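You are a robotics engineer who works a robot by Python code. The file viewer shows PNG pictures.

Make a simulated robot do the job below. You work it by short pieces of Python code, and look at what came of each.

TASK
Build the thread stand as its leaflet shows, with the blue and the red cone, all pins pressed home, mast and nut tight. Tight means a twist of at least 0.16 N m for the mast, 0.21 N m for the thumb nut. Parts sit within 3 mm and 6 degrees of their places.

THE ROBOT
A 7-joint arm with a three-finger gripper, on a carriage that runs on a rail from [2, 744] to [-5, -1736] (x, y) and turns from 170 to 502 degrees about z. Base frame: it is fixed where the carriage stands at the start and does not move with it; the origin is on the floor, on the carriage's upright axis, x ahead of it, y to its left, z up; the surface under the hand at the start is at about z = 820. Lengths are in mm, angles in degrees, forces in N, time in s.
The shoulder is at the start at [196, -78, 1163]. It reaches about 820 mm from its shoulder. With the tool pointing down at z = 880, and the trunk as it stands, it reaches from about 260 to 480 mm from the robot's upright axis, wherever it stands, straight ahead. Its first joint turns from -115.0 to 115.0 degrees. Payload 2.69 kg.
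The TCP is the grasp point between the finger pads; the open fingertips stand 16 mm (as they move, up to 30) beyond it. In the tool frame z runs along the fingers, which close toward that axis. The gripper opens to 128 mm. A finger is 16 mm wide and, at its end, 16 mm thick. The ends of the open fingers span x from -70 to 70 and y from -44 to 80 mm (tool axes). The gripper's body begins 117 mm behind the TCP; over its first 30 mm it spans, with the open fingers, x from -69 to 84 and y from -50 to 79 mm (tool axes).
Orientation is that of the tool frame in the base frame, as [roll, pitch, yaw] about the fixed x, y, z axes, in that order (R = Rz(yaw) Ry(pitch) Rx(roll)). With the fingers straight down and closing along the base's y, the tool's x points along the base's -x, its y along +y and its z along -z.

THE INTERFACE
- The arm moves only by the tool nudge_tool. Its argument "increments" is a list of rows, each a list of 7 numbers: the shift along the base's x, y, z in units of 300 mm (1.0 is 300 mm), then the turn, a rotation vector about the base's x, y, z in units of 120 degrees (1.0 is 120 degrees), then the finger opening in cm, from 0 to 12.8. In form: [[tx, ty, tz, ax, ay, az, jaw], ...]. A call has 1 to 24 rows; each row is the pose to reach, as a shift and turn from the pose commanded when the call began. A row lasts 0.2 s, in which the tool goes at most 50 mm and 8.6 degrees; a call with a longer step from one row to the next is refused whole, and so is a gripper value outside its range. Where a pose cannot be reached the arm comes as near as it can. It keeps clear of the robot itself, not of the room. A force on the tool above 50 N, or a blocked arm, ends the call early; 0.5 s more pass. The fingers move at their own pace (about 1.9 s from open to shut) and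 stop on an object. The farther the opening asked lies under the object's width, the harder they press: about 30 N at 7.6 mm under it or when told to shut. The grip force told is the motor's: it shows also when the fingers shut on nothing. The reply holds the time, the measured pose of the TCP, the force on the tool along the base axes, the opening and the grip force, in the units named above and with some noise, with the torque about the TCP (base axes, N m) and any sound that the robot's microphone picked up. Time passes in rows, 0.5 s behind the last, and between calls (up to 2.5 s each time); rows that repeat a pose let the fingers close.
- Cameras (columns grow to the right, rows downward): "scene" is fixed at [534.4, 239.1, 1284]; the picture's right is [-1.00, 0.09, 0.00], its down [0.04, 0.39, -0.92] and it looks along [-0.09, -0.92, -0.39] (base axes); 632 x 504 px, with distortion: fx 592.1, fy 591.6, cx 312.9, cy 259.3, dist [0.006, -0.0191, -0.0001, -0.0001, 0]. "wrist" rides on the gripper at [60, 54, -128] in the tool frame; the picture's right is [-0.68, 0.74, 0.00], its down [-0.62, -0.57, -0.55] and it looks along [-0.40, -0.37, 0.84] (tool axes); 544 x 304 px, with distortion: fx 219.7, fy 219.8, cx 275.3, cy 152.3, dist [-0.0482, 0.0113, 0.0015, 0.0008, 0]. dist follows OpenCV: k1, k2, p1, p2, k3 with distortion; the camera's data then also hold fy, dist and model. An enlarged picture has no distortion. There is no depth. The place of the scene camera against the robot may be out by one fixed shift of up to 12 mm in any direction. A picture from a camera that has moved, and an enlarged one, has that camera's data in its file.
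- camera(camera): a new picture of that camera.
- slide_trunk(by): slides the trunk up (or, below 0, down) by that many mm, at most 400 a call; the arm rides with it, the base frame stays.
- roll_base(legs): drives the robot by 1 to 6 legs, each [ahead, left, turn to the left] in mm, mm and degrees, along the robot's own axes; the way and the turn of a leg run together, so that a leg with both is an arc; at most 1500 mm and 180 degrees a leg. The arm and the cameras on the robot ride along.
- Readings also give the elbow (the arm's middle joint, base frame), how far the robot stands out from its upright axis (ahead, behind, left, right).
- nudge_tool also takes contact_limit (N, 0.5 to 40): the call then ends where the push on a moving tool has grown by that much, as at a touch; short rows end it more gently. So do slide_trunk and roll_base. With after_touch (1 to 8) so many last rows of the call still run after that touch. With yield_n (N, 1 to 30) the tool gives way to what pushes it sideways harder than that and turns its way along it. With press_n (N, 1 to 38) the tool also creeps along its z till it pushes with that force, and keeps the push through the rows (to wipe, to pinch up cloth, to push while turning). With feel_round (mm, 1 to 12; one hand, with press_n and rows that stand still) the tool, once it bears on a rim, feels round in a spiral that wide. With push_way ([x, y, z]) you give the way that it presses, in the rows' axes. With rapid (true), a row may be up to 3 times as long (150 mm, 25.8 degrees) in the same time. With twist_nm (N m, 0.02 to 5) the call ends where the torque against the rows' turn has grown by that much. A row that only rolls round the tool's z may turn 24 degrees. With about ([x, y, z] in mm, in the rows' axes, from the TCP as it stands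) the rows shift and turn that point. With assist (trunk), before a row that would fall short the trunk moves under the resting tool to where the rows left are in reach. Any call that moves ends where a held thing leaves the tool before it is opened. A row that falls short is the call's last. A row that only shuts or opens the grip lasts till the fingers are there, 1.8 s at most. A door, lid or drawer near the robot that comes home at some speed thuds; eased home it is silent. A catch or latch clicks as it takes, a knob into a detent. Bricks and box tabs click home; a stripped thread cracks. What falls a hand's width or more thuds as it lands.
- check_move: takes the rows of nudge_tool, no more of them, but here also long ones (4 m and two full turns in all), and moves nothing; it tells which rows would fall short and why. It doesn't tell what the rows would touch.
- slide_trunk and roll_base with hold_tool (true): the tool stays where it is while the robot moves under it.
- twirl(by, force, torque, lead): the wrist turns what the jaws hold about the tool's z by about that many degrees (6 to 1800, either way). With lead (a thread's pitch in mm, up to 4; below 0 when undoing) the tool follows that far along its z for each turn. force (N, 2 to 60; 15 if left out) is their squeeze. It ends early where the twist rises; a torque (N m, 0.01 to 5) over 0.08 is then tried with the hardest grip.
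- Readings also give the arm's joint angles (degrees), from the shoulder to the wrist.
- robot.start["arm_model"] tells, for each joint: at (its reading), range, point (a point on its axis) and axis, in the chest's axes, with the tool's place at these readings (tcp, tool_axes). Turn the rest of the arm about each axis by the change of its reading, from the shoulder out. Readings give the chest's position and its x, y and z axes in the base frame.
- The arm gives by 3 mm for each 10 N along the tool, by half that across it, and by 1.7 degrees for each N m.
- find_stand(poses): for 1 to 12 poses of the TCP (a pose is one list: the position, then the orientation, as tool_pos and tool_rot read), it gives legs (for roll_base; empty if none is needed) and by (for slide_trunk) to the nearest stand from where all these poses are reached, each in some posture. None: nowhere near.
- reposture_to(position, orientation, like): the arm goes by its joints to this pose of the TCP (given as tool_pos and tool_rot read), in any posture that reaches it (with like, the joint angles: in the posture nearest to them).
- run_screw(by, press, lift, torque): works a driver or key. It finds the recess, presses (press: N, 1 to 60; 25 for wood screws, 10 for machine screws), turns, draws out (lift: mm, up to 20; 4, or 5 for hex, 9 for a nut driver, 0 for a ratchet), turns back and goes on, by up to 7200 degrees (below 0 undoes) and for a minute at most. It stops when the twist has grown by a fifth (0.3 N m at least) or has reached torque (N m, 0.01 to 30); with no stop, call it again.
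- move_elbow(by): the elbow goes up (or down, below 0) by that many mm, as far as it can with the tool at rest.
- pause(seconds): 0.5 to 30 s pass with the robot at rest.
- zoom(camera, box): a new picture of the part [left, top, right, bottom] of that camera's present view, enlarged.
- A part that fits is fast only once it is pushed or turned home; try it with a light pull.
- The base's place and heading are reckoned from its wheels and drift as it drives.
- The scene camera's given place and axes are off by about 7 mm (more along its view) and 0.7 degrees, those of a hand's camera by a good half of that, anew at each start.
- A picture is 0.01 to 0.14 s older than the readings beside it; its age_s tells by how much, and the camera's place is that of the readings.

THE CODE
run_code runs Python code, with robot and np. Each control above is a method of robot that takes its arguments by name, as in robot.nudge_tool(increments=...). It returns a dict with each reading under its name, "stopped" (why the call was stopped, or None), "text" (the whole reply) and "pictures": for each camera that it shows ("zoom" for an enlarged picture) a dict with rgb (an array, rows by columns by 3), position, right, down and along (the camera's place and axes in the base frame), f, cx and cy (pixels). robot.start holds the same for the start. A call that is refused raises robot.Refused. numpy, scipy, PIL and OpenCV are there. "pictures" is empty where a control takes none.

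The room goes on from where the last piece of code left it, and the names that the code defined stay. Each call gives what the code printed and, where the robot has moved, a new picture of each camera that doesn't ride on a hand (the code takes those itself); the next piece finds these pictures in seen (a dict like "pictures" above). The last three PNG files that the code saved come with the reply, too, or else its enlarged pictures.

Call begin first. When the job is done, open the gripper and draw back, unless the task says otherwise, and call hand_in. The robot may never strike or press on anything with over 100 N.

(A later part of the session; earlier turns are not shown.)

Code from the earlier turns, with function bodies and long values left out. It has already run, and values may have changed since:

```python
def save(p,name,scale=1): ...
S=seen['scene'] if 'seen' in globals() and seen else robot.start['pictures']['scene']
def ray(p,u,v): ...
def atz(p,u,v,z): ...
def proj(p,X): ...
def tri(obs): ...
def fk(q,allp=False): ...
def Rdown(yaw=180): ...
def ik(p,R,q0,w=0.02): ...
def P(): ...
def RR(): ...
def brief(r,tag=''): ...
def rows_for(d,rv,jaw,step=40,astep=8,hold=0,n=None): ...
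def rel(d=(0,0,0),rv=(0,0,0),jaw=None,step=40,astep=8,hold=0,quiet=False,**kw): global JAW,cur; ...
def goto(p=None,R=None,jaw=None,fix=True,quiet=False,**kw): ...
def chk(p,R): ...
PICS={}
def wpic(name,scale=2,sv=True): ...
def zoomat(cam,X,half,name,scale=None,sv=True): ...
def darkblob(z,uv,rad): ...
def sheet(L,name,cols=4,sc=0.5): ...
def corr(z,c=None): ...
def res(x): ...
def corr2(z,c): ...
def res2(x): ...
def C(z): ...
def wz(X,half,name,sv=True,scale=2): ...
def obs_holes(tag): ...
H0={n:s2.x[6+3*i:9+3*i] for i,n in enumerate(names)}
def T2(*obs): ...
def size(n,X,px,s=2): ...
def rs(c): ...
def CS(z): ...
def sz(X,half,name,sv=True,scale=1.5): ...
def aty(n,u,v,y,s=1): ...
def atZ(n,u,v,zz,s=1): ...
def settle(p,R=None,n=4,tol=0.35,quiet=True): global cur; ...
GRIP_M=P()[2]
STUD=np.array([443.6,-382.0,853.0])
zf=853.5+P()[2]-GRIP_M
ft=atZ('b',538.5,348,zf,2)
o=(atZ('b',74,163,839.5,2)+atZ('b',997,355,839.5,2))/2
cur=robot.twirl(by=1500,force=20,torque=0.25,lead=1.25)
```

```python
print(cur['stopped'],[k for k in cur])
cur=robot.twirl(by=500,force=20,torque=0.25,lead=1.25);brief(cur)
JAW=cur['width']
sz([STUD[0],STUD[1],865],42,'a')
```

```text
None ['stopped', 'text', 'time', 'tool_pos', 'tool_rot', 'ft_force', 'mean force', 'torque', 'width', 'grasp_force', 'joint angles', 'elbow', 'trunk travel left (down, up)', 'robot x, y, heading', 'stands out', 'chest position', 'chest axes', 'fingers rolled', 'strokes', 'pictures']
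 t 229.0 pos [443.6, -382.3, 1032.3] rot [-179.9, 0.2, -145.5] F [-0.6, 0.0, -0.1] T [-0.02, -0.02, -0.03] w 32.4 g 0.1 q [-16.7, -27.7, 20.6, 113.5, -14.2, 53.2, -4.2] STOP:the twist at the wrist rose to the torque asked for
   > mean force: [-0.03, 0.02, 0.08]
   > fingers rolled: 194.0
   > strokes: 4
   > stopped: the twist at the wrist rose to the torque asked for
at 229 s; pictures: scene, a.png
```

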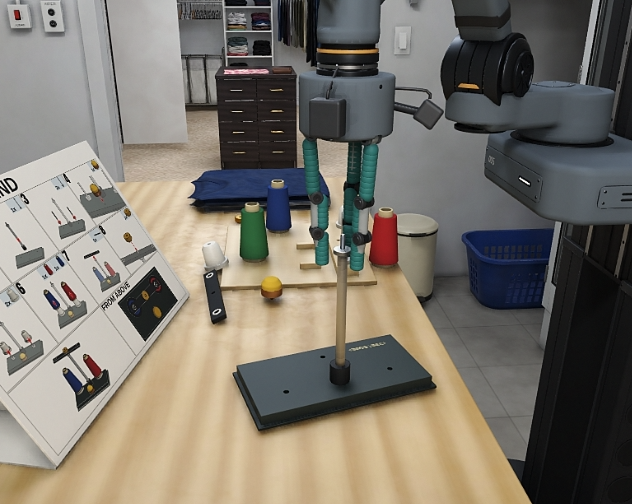

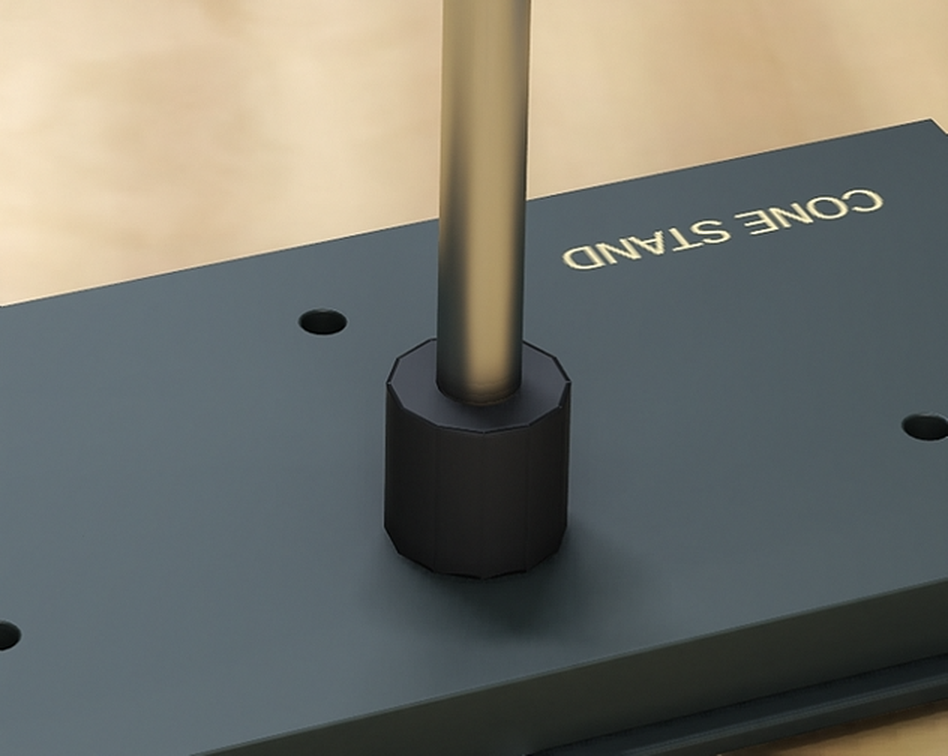

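```python
def meanT(n=5):
    global cur
    T=[];Fm=[]
    for i in range(n):
        cur=robot.pause(seconds=0.5);T.append(cur['torque']);Fm.append(cur['mean force'])
    return np.mean(T,0),np.mean(Fm,0)
print('zero',meanT())
rel(jaw=23,hold=1,quiet=True);rel(jaw=8,hold=3)
print(meanT())
for i in range(10):
    rel(rv=[0,0,-1.0],quiet=True)
    T,Fm=meanT(4);print(i,cur['tool_rot'],T,Fm)
    if T[2]>0.22: break
rel(jaw=45,hold=2)
sz([STUD[0],STUD[1],865],42,'a')
```

```text
zero (array([0.01, 0.01, 0.  ]), array([-0.16, -0.02, -0.25]))
 t 233.7 pos [443.7, -382.3, 1032.2] rot [180.0, 0.3, -145.7] F [0.3, -0.4, 0.0] T [0.04, 0.04, -0.03] w 21.1 g 29.9 q [-16.6, -27.7, 20.6, 113.5, -14.2, 53.2, -4.2] 
   > mean force: [0.09, -0.04, 0.1]
   > joints allow a turn about the tool's z of: [190.0, -170.0]
(array([ 0.01,  0.01, -0.02]), array([0.18, 0.07, 0.02]))
0 [-180.0, 0.3, -146.3] [0.01 0.01 0.21] [ 0.04 -0.12 -0.18]
1 [-180.0, 0.2, -147.3] [0.   0.   0.28] [ 0.22 -0.16  0.01]
 t 242.4 pos [443.6, -382.3, 1032.3] rot [-180.0, 0.2, -147.7] F [-0.1, 0.3, -0.5] T [0.03, 0.01, 0.01] w 45.1 g 0.1 q [-16.9, -27.3, 20.6, 113.6, -14.2, 53.2, -2.2] 
   > mean force: [-0.08, 0.09, -0.02]
   > joints allow a turn about the tool's z of: [190.0, -170.0]
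at 242 s; pictures: scene, a.png
```

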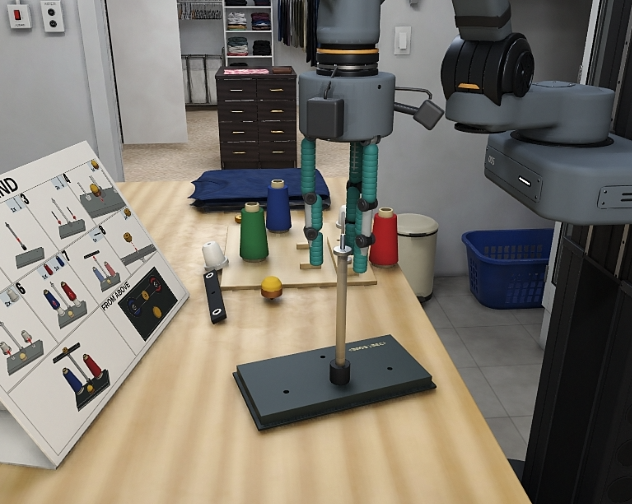

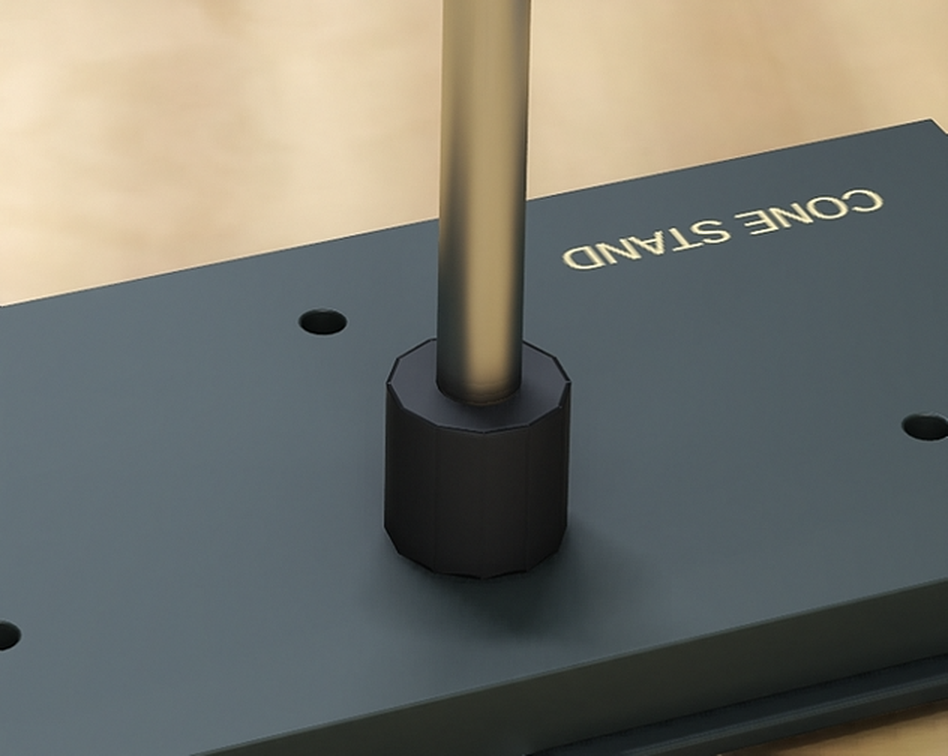

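```python
rel([0,0,70],step=15)
goto([450,-560,1090],180,jaw=60,fix=False)
cur=robot.slide_trunk(by=-60);brief(cur)
PIN1=np.array([382.3,-747.7,927.4]);PIN2=np.array([382.0,-802.4,927.6])
print(chk([382,-748,990],150))
goto([382,-748,990],150,fix=False)
print(chk([382,-748,880],150))
cur=robot.pause(seconds=1)
wz([382.3,-747.7,890],40,'p1a')
goto([382,-748,990],240,fix=False);cur=robot.pause(seconds=1)
wz([382.3,-747.7,890],40,'p1b')
print(chk([382,-748,880],240))
```

```text
t 243.9 pos [444.2, -381.4, 1103.3] rot [-180.0, 0.2, -147.7] F [-0.1, 0.1, 0.2] T [0.01, 0.01, 0.01] w 45.1 g 0.1 q [-17.6, -26.3, 14.0, 104.6, -20.1, 72.0, -8.6] 
   > joints allow a turn about the tool's z of: [200.0, -170.0]
 t 245.6 pos [448.0, -561.7, 1086.9] rot [-179.9, 0.0, -179.9] F [-0.2, 0.3, -0.2] T [0.0, 0.02, 0.01] w 60.5 g 0.0 q [-1.9, -18.4, 1.5, 125.4, -16.7, 62.1, 3.2] 
   > joints allow a turn about the tool's z of: [190.0, -180.0]
 t 246.9 pos [449.6, -562.2, 1027.3] rot [180.0, 0.0, -179.9] F [0.7, -0.2, 0.0] T [0.01, 0.01, -0.02] w 60.5 g 0.1 q [-2.5, -17.7, 1.6, 125.8, -16.5, 61.4, 3.3] 
every row is in reach
 t 248.6 pos [383.1, -747.6, 990.0] rot [-179.9, 0.1, 149.8] F [-0.2, -0.4, 0.2] T [-0.04, 0.05, -0.01] w 60.5 g 0.0 q [19.4, -6.5, -6.2, 145.9, -12.6, 46.9, 5.1] 
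   > joints allow a turn about the tool's z of: [190.0, -190.0]
every row is in reach
 t 252.4 pos [381.4, -748.7, 990.7] rot [-179.9, 0.0, -119.7] F [0.3, -0.2, -0.6] T [0.0, 0.01, 0.01] w 60.5 g 0.0 q [41.7, -44.8, -1.8, 140.3, -12.7, 48.3, -69.9] 
   > joints allow a turn about the tool's z of: [280.0, -110.0]
every row is in reach
at 253 s; pictures: scene, p1a.png, p1b.png
```

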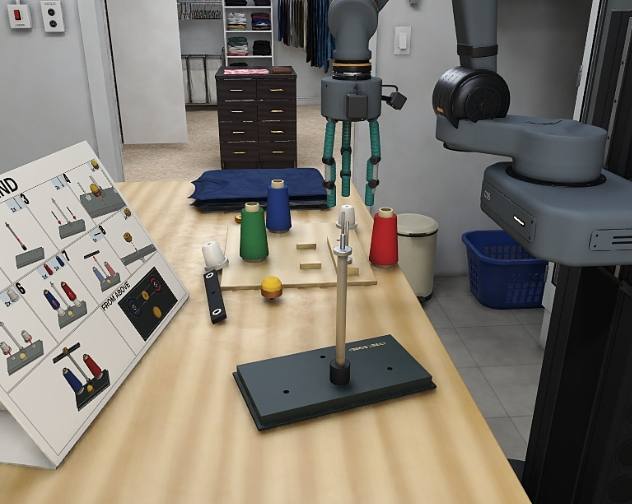

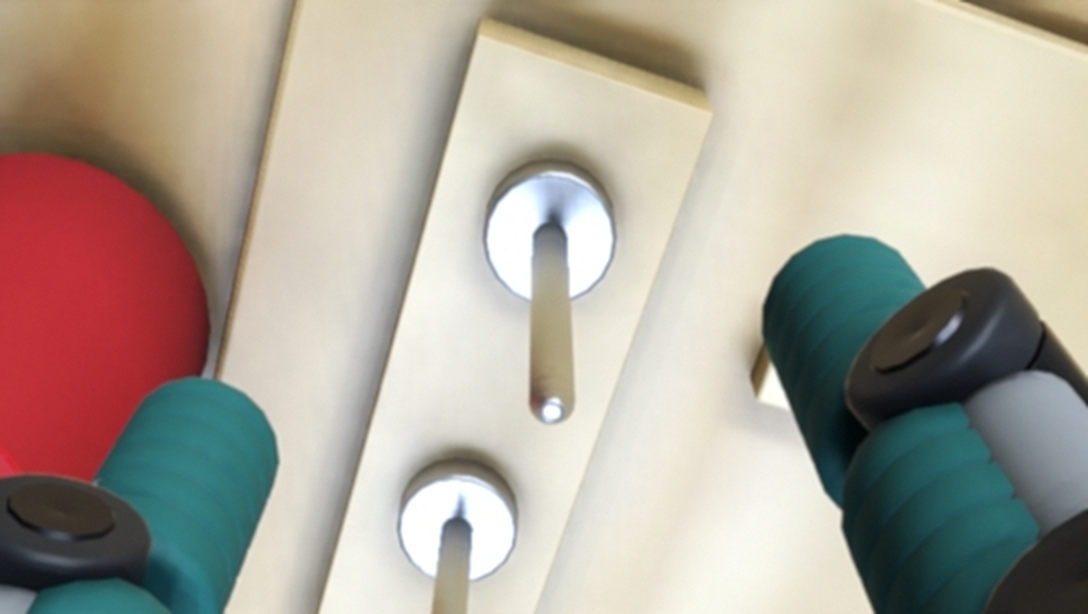

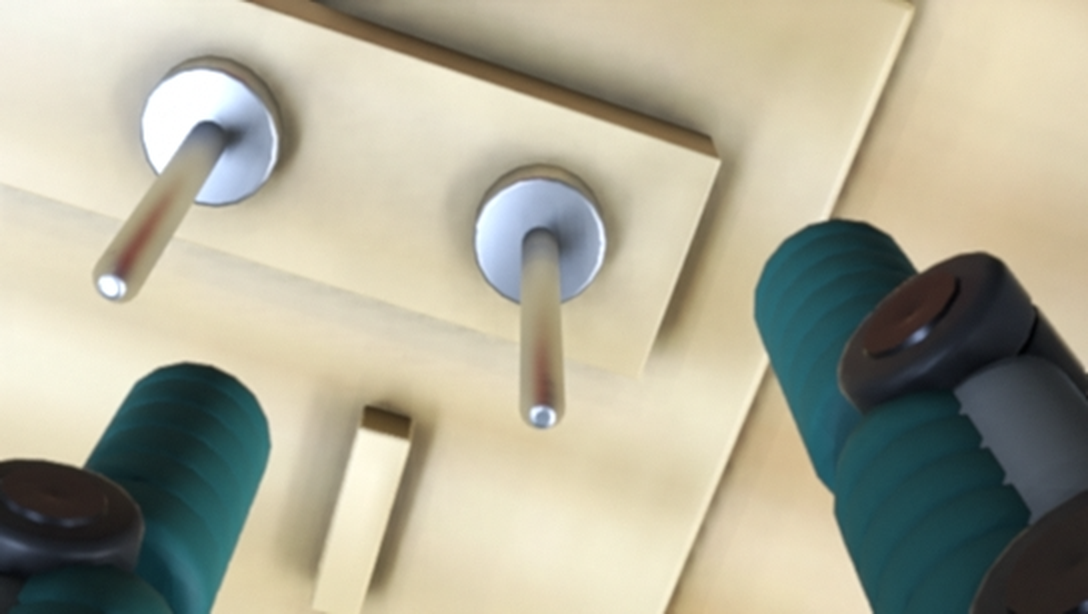

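```python
a=T2(('p1a',551,412,2),('p1b',542,416,2));b=T2(('p1a',550,239,2),('p1b',540,241,2));c=T2(('p1a',458,528,2),('p1b',210,137,2))
print(a,b,c,'collar',size('p1b',b[0],131),'shaft',size('p1b',a[0],46))
P1=(a[0]+b[0])/2;P1C=b[0];P2C=c[0]
goto([P1[0],P1[1],975],180,jaw=28,hold=2)
goto([P1[0],P1[1],P1C[2]+27.3+4],180,step=15)
cur=robot.pause(seconds=1);brief(cur)
wz(P1C,30,'a');sz(P1C+[0,0,20],42,'b')
```

```text
(array([ 383.34, -747.86,  925.9 ]), array([0.18, 0.18])) (array([ 383.31, -748.06,  850.67]), array([0.2, 0.2])) (array([ 383.21, -803.56,  849.88]), array([0.51, 0.51])) collar 21.70947223802107 shaft 5.8700511853757575
 t 256.2 pos [383.1, -749.6, 974.0] rot [-179.9, -0.2, 179.9] F [0.0, 0.1, 0.5] T [0.01, 0.0, 0.02] w 28.3 g 0.1 q [46.4, -51.7, 3.0, 139.5, -11.5, 43.9, -6.2] 
   > joints allow a turn about the tool's z of: [190.0, -170.0]
 t 258.4 pos [382.6, -747.5, 882.1] rot [179.9, 0.1, 179.7] F [0.4, -0.3, 0.4] T [0.02, 0.0, 0.02] w 28.3 g 0.1 q [65.1, -75.7, 26.9, 136.3, -4.5, 19.2, 5.4] 
   > joints allow a turn about the tool's z of: [170.0, -170.0]
 t 259.4 pos [382.8, -747.4, 882.2] rot [179.9, 0.1, 179.8] F [0.3, -0.1, -0.2] T [0.0, 0.03, -0.05] w 28.3 g 0.0 q [65.1, -75.6, 26.9, 136.3, -4.5, 19.3, 5.3] 
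   > mean force: [-0.14, -0.41, -0.33]
at 259 s; pictures: scene, a.png, b.png
```

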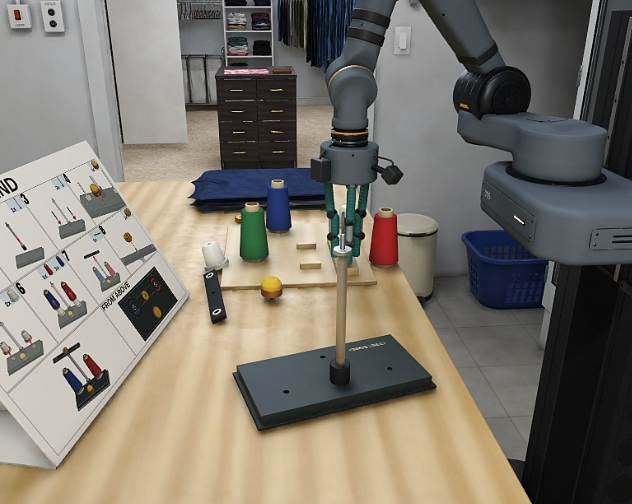

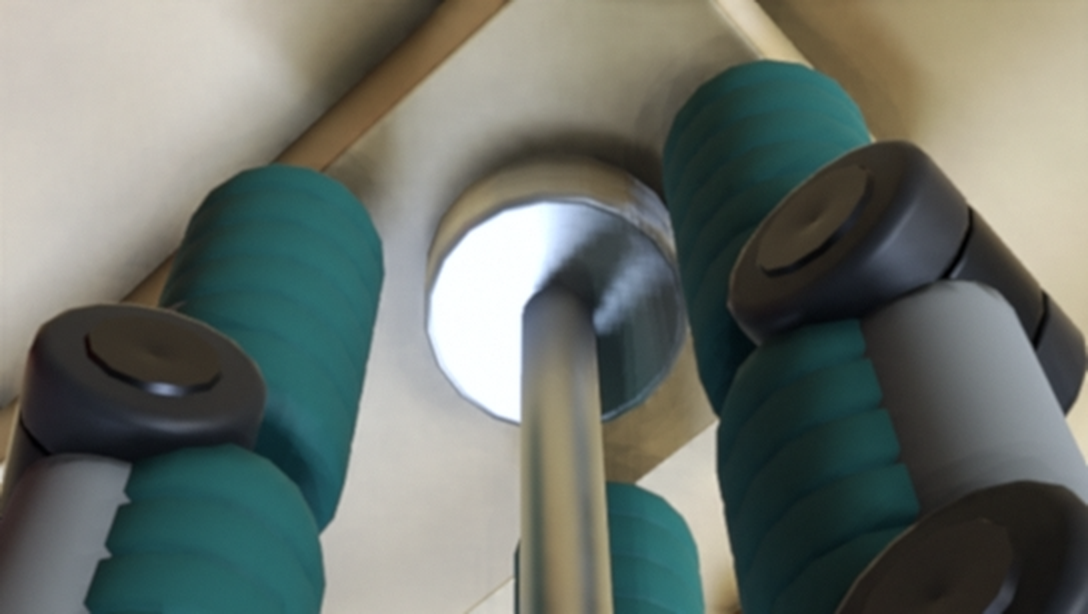

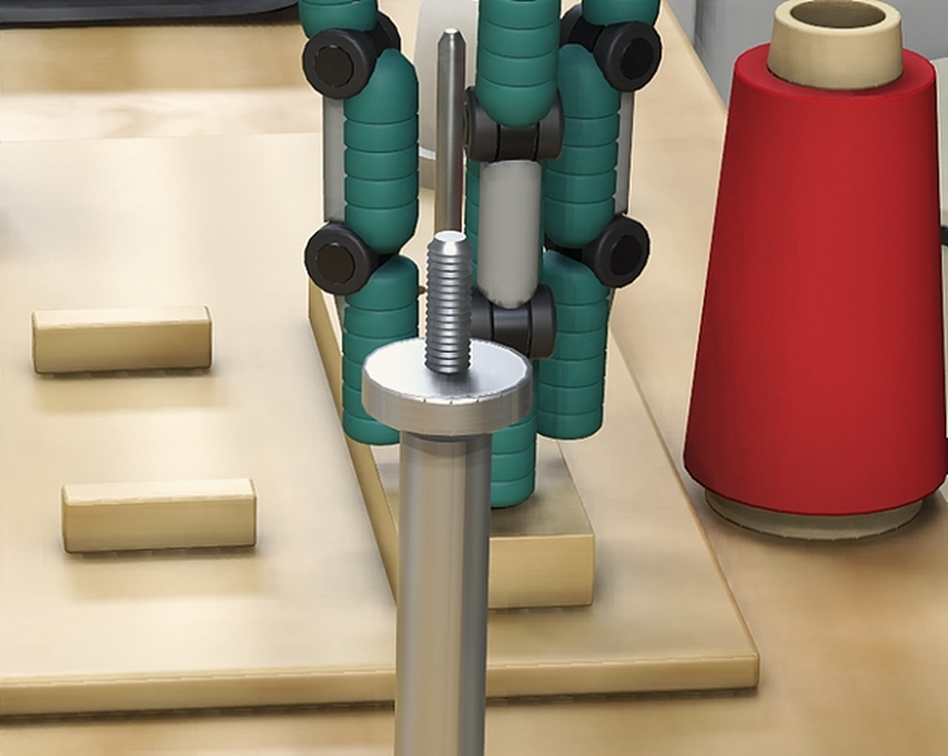

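```python
print(atZ('a',557,313,P1C[2],2))
rel([0.3,-0.4,1.5],jaw=10,hold=3)
rel([0,0,-10],step=1,contact_limit=2.5)
rel(jaw=0,hold=3)
ZG=P()[2]
rel([0,0,30],step=4,hold=2)
wz(P()-[0,0,28],30,'a');sz(P()-[0,0,28],42,'b')
```

```text
[ 384.1  -747.39  850.67]
 t 260.3 pos [382.5, -748.5, 883.7] rot [179.9, 0.1, 179.8] F [0.5, 0.6, 0.6] T [-0.02, 0.01, 0.01] w 10.2 g 0.0 q [65.0, -75.6, 26.7, 136.3, -4.6, 19.5, 5.2] 
   > mean force: [-0.1, -0.13, -0.22]
   > joints allow a turn about the tool's z of: [170.0, -170.0]
 t 262.0 pos [384.0, -749.4, 880.4] rot [179.9, 0.1, 179.8] F [-0.2, 0.2, 0.2] T [0.02, 0.03, 0.02] w 10.2 g 0.0 q [65.0, -75.6, 27.2, 136.3, -4.4, 18.9, 5.4] STOP:stopped in row 6: the force on the tool changed by as much as was asked; the commanded pose now lies on the row's line, as far along as the tool got
   > joints allow a turn about the tool's z of: [170.0, -170.0]
   > stopped in row 6: the force on the tool changed by as much as was asked; the commanded pose now lies on the row's line, as far along as the tool got
 t 263.4 pos [384.0, -749.4, 880.2] rot [179.9, 0.1, 179.8] F [0.5, -0.3, -2.0] T [-0.04, 0.01, -0.02] w 5.5 g 28.8 q [65.0, -75.6, 27.2, 136.3, -4.4, 18.8, 5.4] 
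   > mean force: [-0.15, 0.32, 0.11]
   > joints allow a turn about the tool's z of: [170.0, -170.0]
 t 265.5 pos [383.4, -748.9, 908.7] rot [179.9, 0.1, 179.8] F [0.1, -0.6, 0.2] T [0.03, 0.03, 0.0] w 5.5 g 29.5 q [63.8, -74.2, 21.2, 135.8, -6.5, 26.4, 3.4] 
   > mean force: [0.25, -0.72, -0.45]
   > joints allow a turn about the tool's z of: [170.0, -170.0]
at 266 s; pictures: scene, a.png, b.png
```

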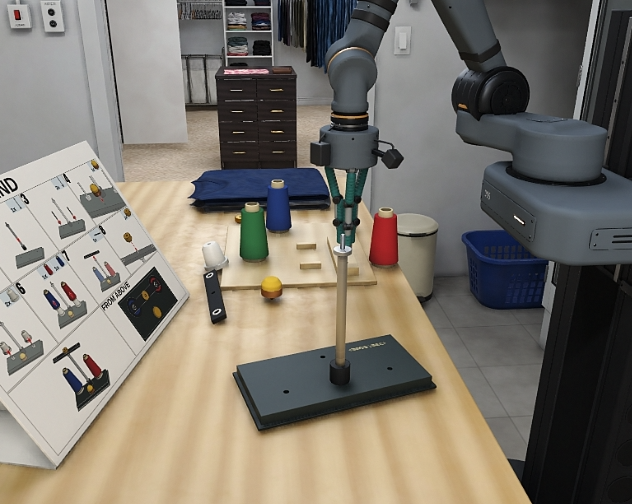

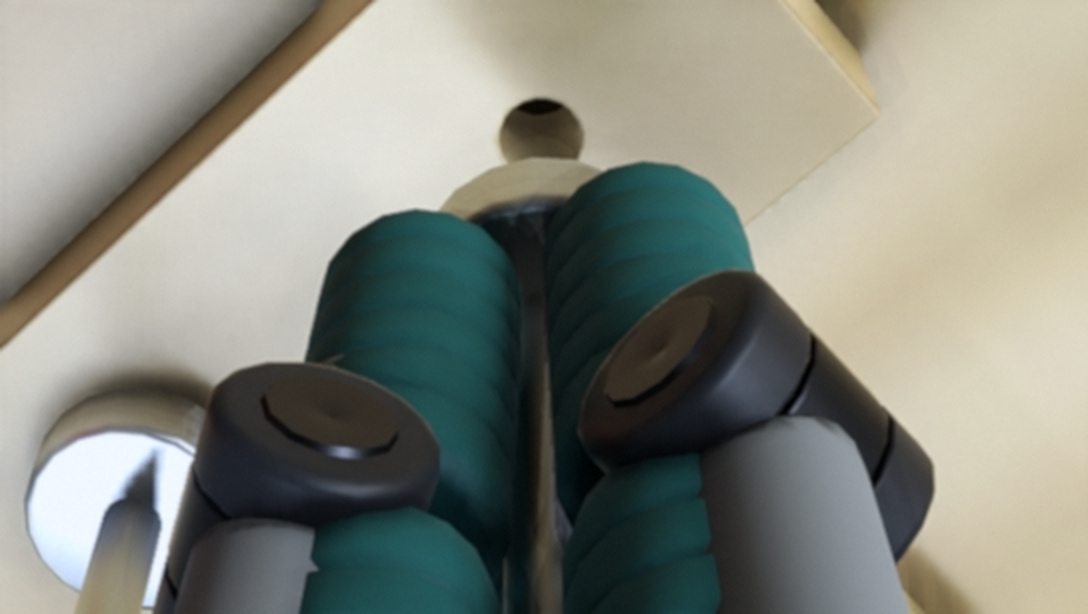

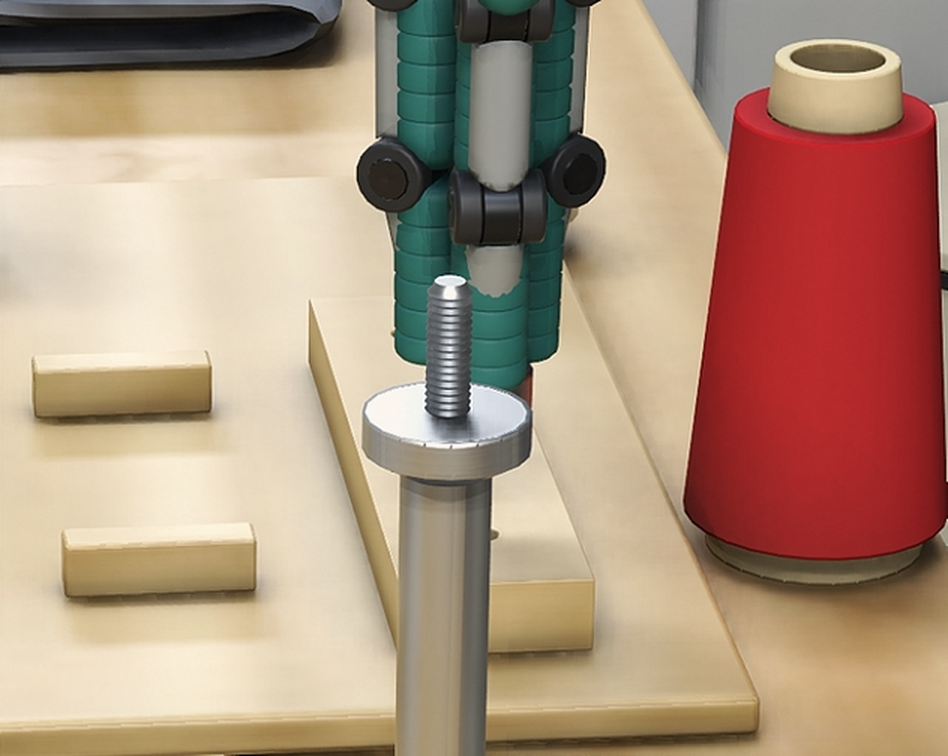

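```python
def tool_tri(L):
    A=np.zeros((3,3));b=np.zeros(3)
    for tp,yaw,u,v in L:
        o,d=ray(CS(S),u,v);R=Rdown(yaw);o=R.T@(o-np.array(tp));d=R.T@d;M=np.eye(3)-np.outer(d,d);A+=M;b+=M@o
    return np.linalg.solve(A,b)
print('box2',tool_tri([([449.6,-384.8,930],180,292,211),([443.6,-382.3,1032.3],-145.5,327,118),([444,-381,1071],-20.3,406,70)]))
print('box1',tool_tri([([449.6,-384.8,930],180,403,220),([443.6,-382.3,1032.3],-145.5,429,113)]))
goto([390,-740,1000],180,fix=False,step=25)
goto([530,-520,1000],130,fix=False)
goto([525,-380,960],106,fix=False,step=30)
goto([H0['hX'][0]+2,H0['hX'][1],915],106,step=15)
cur=robot.pause(seconds=1);brief(cur)
wz(H0['hX']+[0,0,10],30,'a');sz(H0['hX']+[0,0,20],42,'b')
```

```text
box2 [ -56.36   37.07 -151.54]
box1 [  61.09   65.52 -148.  ]
 t 266.8 pos [389.2, -737.6, 1000.5] rot [179.9, 0.1, 179.8] F [-0.3, -0.1, -0.4] T [-0.01, 0.03, -0.01] w 5.5 g 28.9 q [59.0, -70.5, 5.6, 128.4, -14.0, 53.5, -2.8] 
   > joints allow a turn about the tool's z of: [180.0, -170.0]
 t 268.6 pos [531.4, -521.5, 1000.5] rot [-179.6, 0.3, 130.2] F [-0.3, 0.4, -1.0] T [0.0, -0.05, 0.0] w 6.1 g 29.0 q [27.5, -59.5, 30.0, 90.0, -20.0, 70.9, 62.2] 
   > joints allow a turn about the tool's z of: [110.0, -230.0]
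 t 270.0 pos [524.4, -378.4, 960.9] rot [179.5, -0.4, 105.9] F [-0.5, 0.2, -1.3] T [-0.03, 0.01, -0.02] w 5.5 g 28.5 q [11.6, -56.3, 41.6, 78.6, -19.1, 69.7, 99.2] 
   > joints allow a turn about the tool's z of: [70.0, -270.0]
 t 271.7 pos [515.2, -364.3, 915.7] rot [-179.6, -0.2, 106.0] F [0.2, 0.1, -0.6] T [0.01, 0.0, -0.04] w 5.5 g 29.2 q [11.1, -57.6, 47.2, 79.1, -16.7, 63.1, 103.0] 
   > joints allow a turn about the tool's z of: [70.0, -270.0]
 t 272.7 pos [515.1, -364.1, 915.7] rot [-179.6, -0.2, 106.1] F [0.3, 0.0, -0.5] T [0.01, -0.03, 0.0] w 5.5 g 28.8 q [11.1, -57.6, 47.2, 79.1, -16.7, 63.1, 103.0] 
   > mean force: [0.03, -0.27, -0.1]
at 273 s; pictures: scene, a.png, b.png
```

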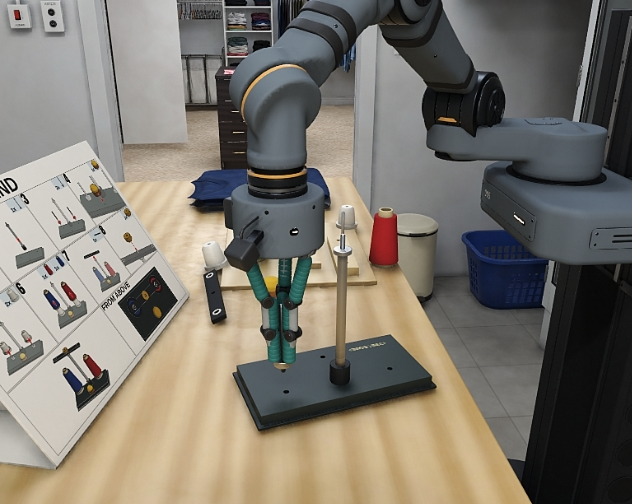

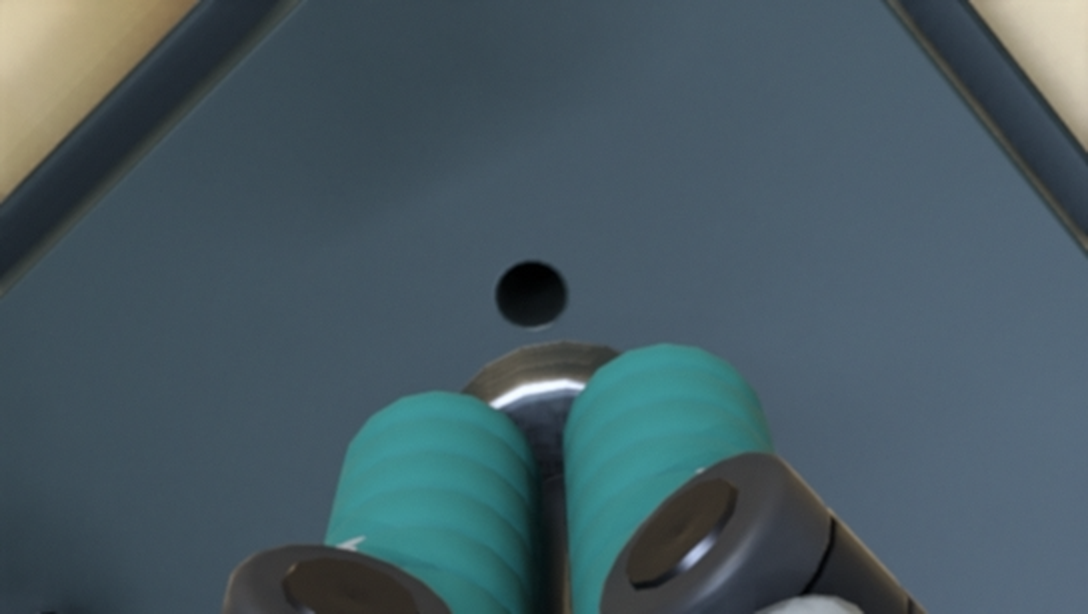

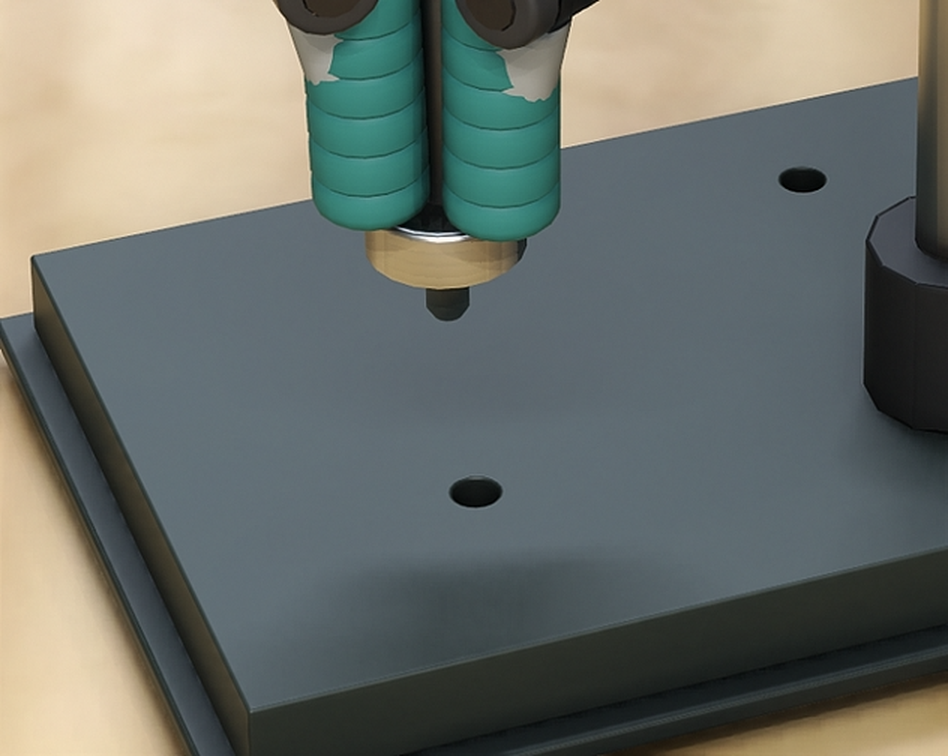

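```python
h=atZ('a',531.5,294,839.7,2);print('hole',h,h-H0['hX'])
tip=aty('b',447.5,314,P()[1]+0.3,1.5);print('peg tip',tip,RR().T@(tip-P()),'hole sc',atZ('b',476,492,839.5,1.5))
goto([h[0],h[1],892],106,step=6)
cur=robot.pause(seconds=1);brief(cur)
wz(H0['hX']+[0,0,10],30,'a');sz(H0['hX']+[0,0,10],42,'b')
z=CS(PICS['b']);print(proj(z,P()+RR()@[0,0,46])*1.5,proj(z,H0['hX'])*1.5)
```

```text
hole [ 511.18 -363.97  839.7 ] [-2.1  -1.49  0.41]
peg tip [ 516.85 -363.8   868.88] [-0.36  2.09 46.8 ] hole sc [ 513.56 -363.32  839.5 ]
 t 274.8 pos [510.7, -363.0, 890.8] rot [180.0, 0.1, 106.1] F [0.7, 0.0, -0.7] T [0.01, -0.03, 0.02] w 5.5 g 28.7 q [12.4, -59.9, 49.3, 81.2, -15.6, 57.7, 106.0] 
   > joints allow a turn about the tool's z of: [60.0, -270.0]
 t 275.8 pos [510.7, -363.1, 890.8] rot [180.0, 0.1, 106.1] F [0.1, 0.2, -1.1] T [-0.01, 0.03, 0.02] w 5.5 g 28.6 q [12.4, -59.9, 49.3, 81.2, -15.6, 57.7, 106.0] 
   > mean force: [0.15, 0.02, -0.42]
[490.64 396.86] [473.35 433.97]
at 276 s; pictures: scene, a.png, b.png
```

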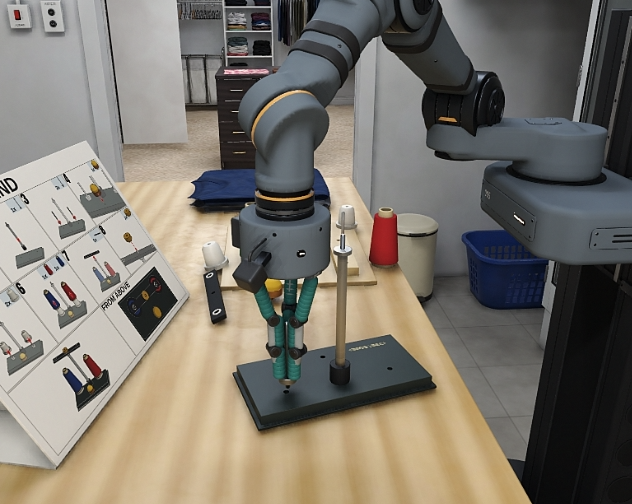

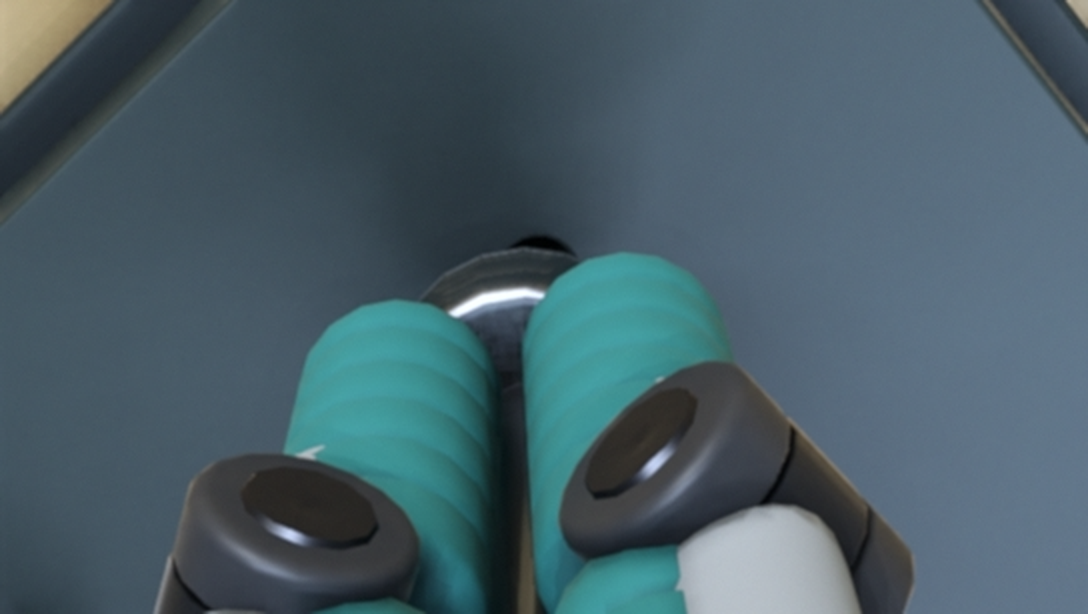

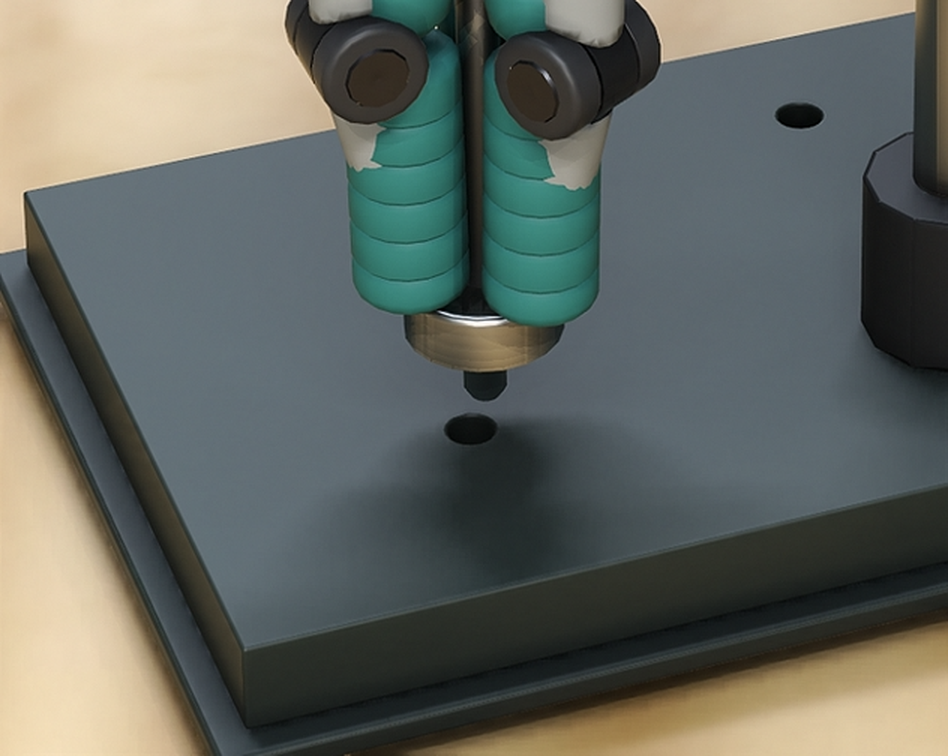

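```python
h=atZ('a',541,273,839.7,2);print('hole by wrist',h,'rel to axis',h-(P()+RR()@[0,0,51]))
print(proj(C(PICS['a']),P()+RR()@[0,0,28])*2,proj(C(PICS['a']),P()+RR()@[0,0,36])*2)
rel([2.0,0.3,-1.5],hold=2)
cur=robot.pause(seconds=1);brief(cur)
wz(H0['hX']+[0,0,10],30,'a');sz(H0['hX']+[0,0,10],42,'b')
```

```text
hole by wrist [ 512.95 -362.59  839.7 ] rel to axis [ 2.23  0.59 -0.1 ]
[521.07 402.83] [520.98 360.52]
 t 276.4 pos [512.8, -362.8, 891.9] rot [180.0, 0.1, 106.1] F [0.4, 0.3, 0.6] T [0.0, -0.01, -0.01] w 5.5 g 28.7 q [12.0, -59.4, 49.7, 80.6, -15.6, 57.9, 105.7] 
   > mean force: [0.48, 0.26, -0.61]
   > joints allow a turn about the tool's z of: [60.0, -270.0]
 t 277.4 pos [512.9, -362.7, 891.9] rot [180.0, 0.1, 106.1] F [-0.3, 0.6, -0.8] T [-0.01, -0.02, 0.01] w 5.5 g 28.7 q [12.1, -59.5, 49.7, 80.7, -15.6, 57.9, 105.8] 
   > mean force: [-0.16, -0.18, -0.32]
at 277 s; pictures: scene, a.png, b.png
```

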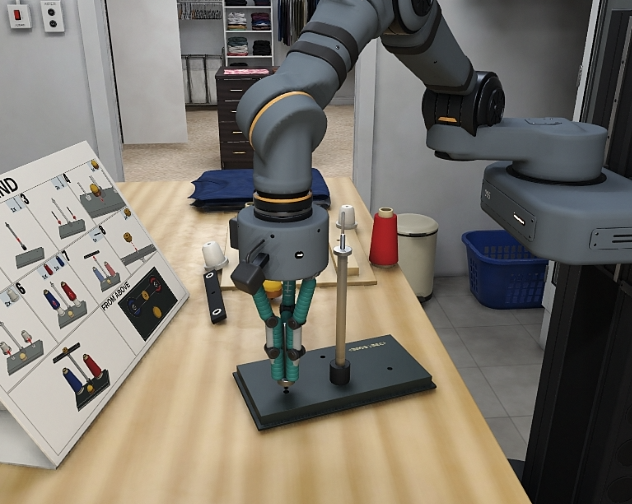

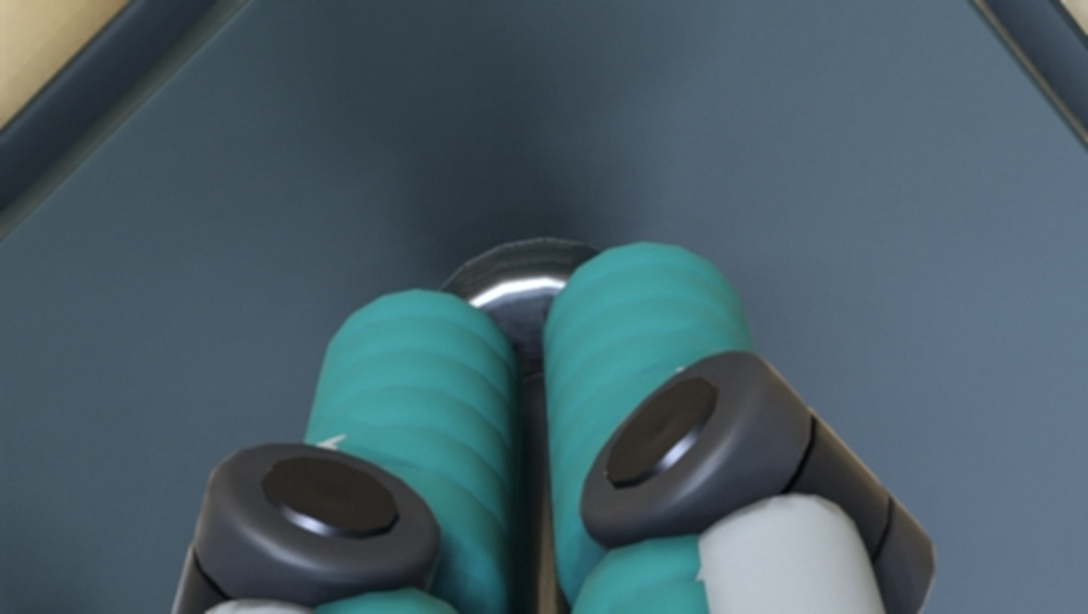

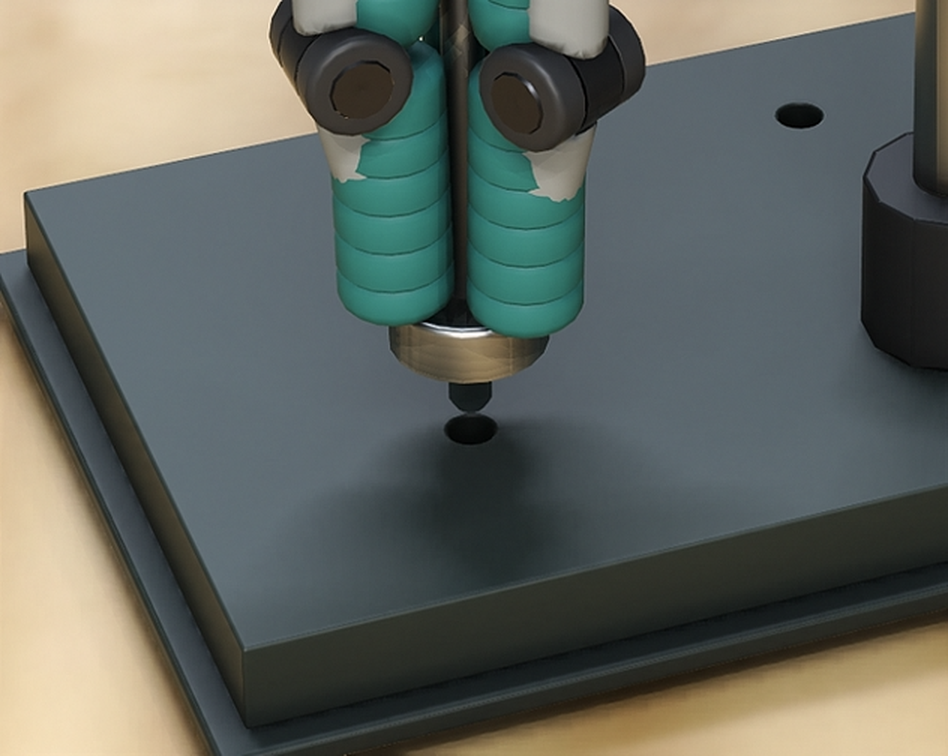

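```python
rel([0,0,-15],step=1,contact_limit=6)
cur=robot.pause(seconds=1);brief(cur)
sz(H0['hX']+[0,0,10],42,'b')
```

```text
t 280.8 pos [512.7, -363.4, 874.0] rot [180.0, 0.1, 106.1] F [2.0, 1.4, -1.0] T [-0.04, -0.05, -0.01] w 5.5 g 28.3 q [12.3, -59.7, 51.6, 80.7, -14.9, 55.6, 106.5] 
   > joints allow a turn about the tool's z of: [60.0, -270.0]
   > heard: snap
 t 281.8 pos [512.8, -363.1, 874.1] rot [179.9, 0.1, 106.1] F [1.0, 1.0, 0.6] T [0.03, 0.0, 0.01] w 5.5 g 28.3 q [12.3, -59.8, 51.5, 80.8, -14.9, 55.5, 106.6] 
   > mean force: [0.57, 0.92, 0.33]
at 282 s; pictures: scene, b.png
```

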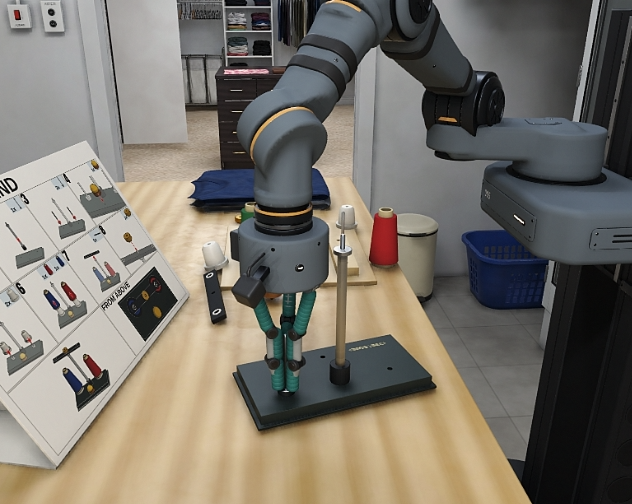

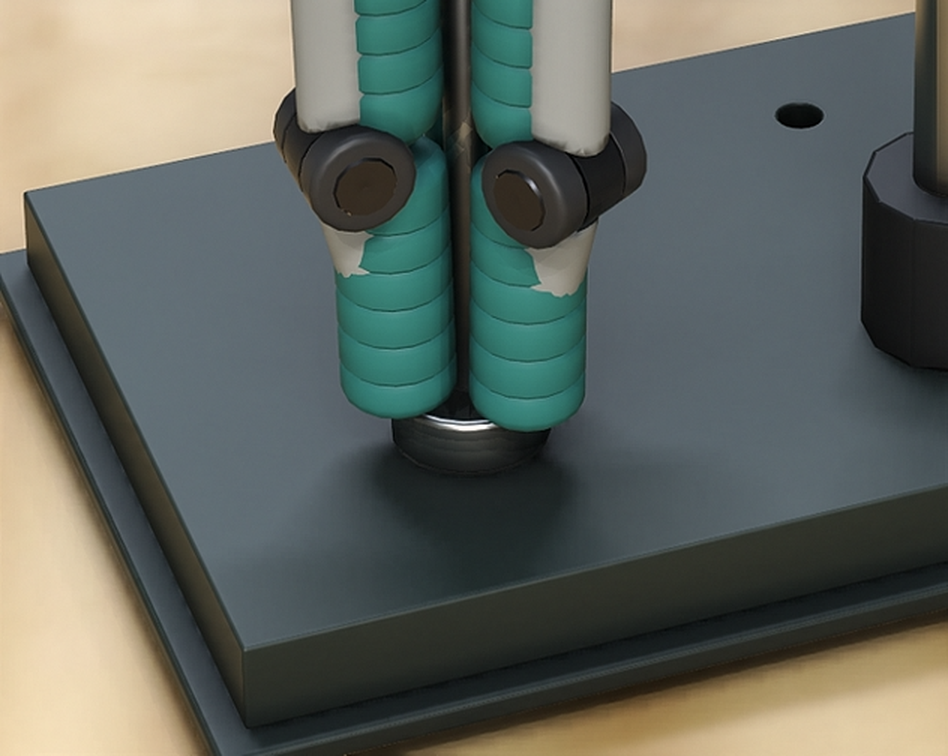

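```python
def mf(tag=''):
    global cur
    cur=robot.pause(seconds=1);print(tag,'pos',cur['tool_pos'],'meanF',cur['mean force'],'T',cur['torque'],'w',cur['width'],[l for l in cur['text'].split('\n') if 'heard' in l]);return np.array(cur['mean force'])
def press_pull(target=18,pull=3.0):
    tot=0
    for i in range(14):
        rel([0,0,-1.2],quiet=True);tot+=1.2
        h=[l for l in cur['text'].split('\n') if 'heard' in l]
        f=mf('press %.1f %s'%(tot,h))
        if f[2]>target: break
    rel([0,0,f[2]*0.3],step=1.5,quiet=True);f=mf('relax')
    if pull:
        up=0
        for i in range(5):
            rel([0,0,0.6],quiet=True);up+=.6;f=mf('pull %.1f'%up)
            if f[2]<-pull: break
        rel([0,0,-up],quiet=True);mf('back')
press_pull()
sz(H0['hX']+[0,0,10],42,'b')
```

```text
press 1.2 [] pos [512.8, -363.1, 874.1] meanF [0.05, 0.62, 2.57] T [-0.01, -0.01, 0.02] w 5.5 []
press 2.4 [] pos [512.8, -363.1, 874.1] meanF [0.22, 1.97, 4.48] T [0.02, 0.01, 0.01] w 5.5 []
press 3.6 [] pos [512.8, -363.2, 874.1] meanF [-0.01, 1.5, 8.76] T [0.01, 0.0, 0.04] w 5.5 []
press 4.8 [] pos [512.8, -363.2, 874.1] meanF [0.14, 1.38, 10.79] T [0.01, 0.01, 0.04] w 5.5 []
press 6.0 [] pos [512.8, -363.2, 874.1] meanF [0.08, 1.42, 12.92] T [-0.04, 0.08, 0.02] w 5.5 []
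press 7.2 [] pos [512.7, -363.2, 874.1] meanF [-0.22, 0.64, 14.47] T [0.05, 0.0, 0.02] w 5.5 []
press 8.4 [] pos [512.7, -363.2, 874.1] meanF [-0.01, 0.87, 19.11] T [-0.02, 0.02, -0.01] w 5.5 []
relax pos [512.9, -363.2, 874.0] meanF [0.16, 1.86, 3.79] T [0.09, -0.02, -0.03] w 5.5 []
pull 0.6 pos [512.9, -363.2, 874.0] meanF [0.19, 1.78, 3.67] T [0.05, 0.01, 0.01] w 5.5 []
pull 1.2 pos [512.9, -363.2, 874.0] meanF [0.17, 2.54, 2.38] T [0.09, -0.02, 0.03] w 5.5 []
pull 1.8 pos [512.9, -363.2, 874.0] meanF [0.72, 2.63, 2.13] T [0.08, -0.02, 0.03] w 5.5 []
pull 2.4 pos [512.9, -363.2, 874.0] meanF [0.87, 2.66, 0.09] T [0.11, -0.01, 0.0] w 5.5 []
pull 3.0 pos [512.9, -363.2, 874.0] meanF [0.51, 3.11, -2.24] T [0.11, 0.01, -0.01] w 5.5 []
back pos [512.8, -363.3, 874.0] meanF [1.48, 2.34, 6.4] T [0.05, -0.02, 0.01] w 5.5 []
at 301 s; pictures: scene, b.png
```

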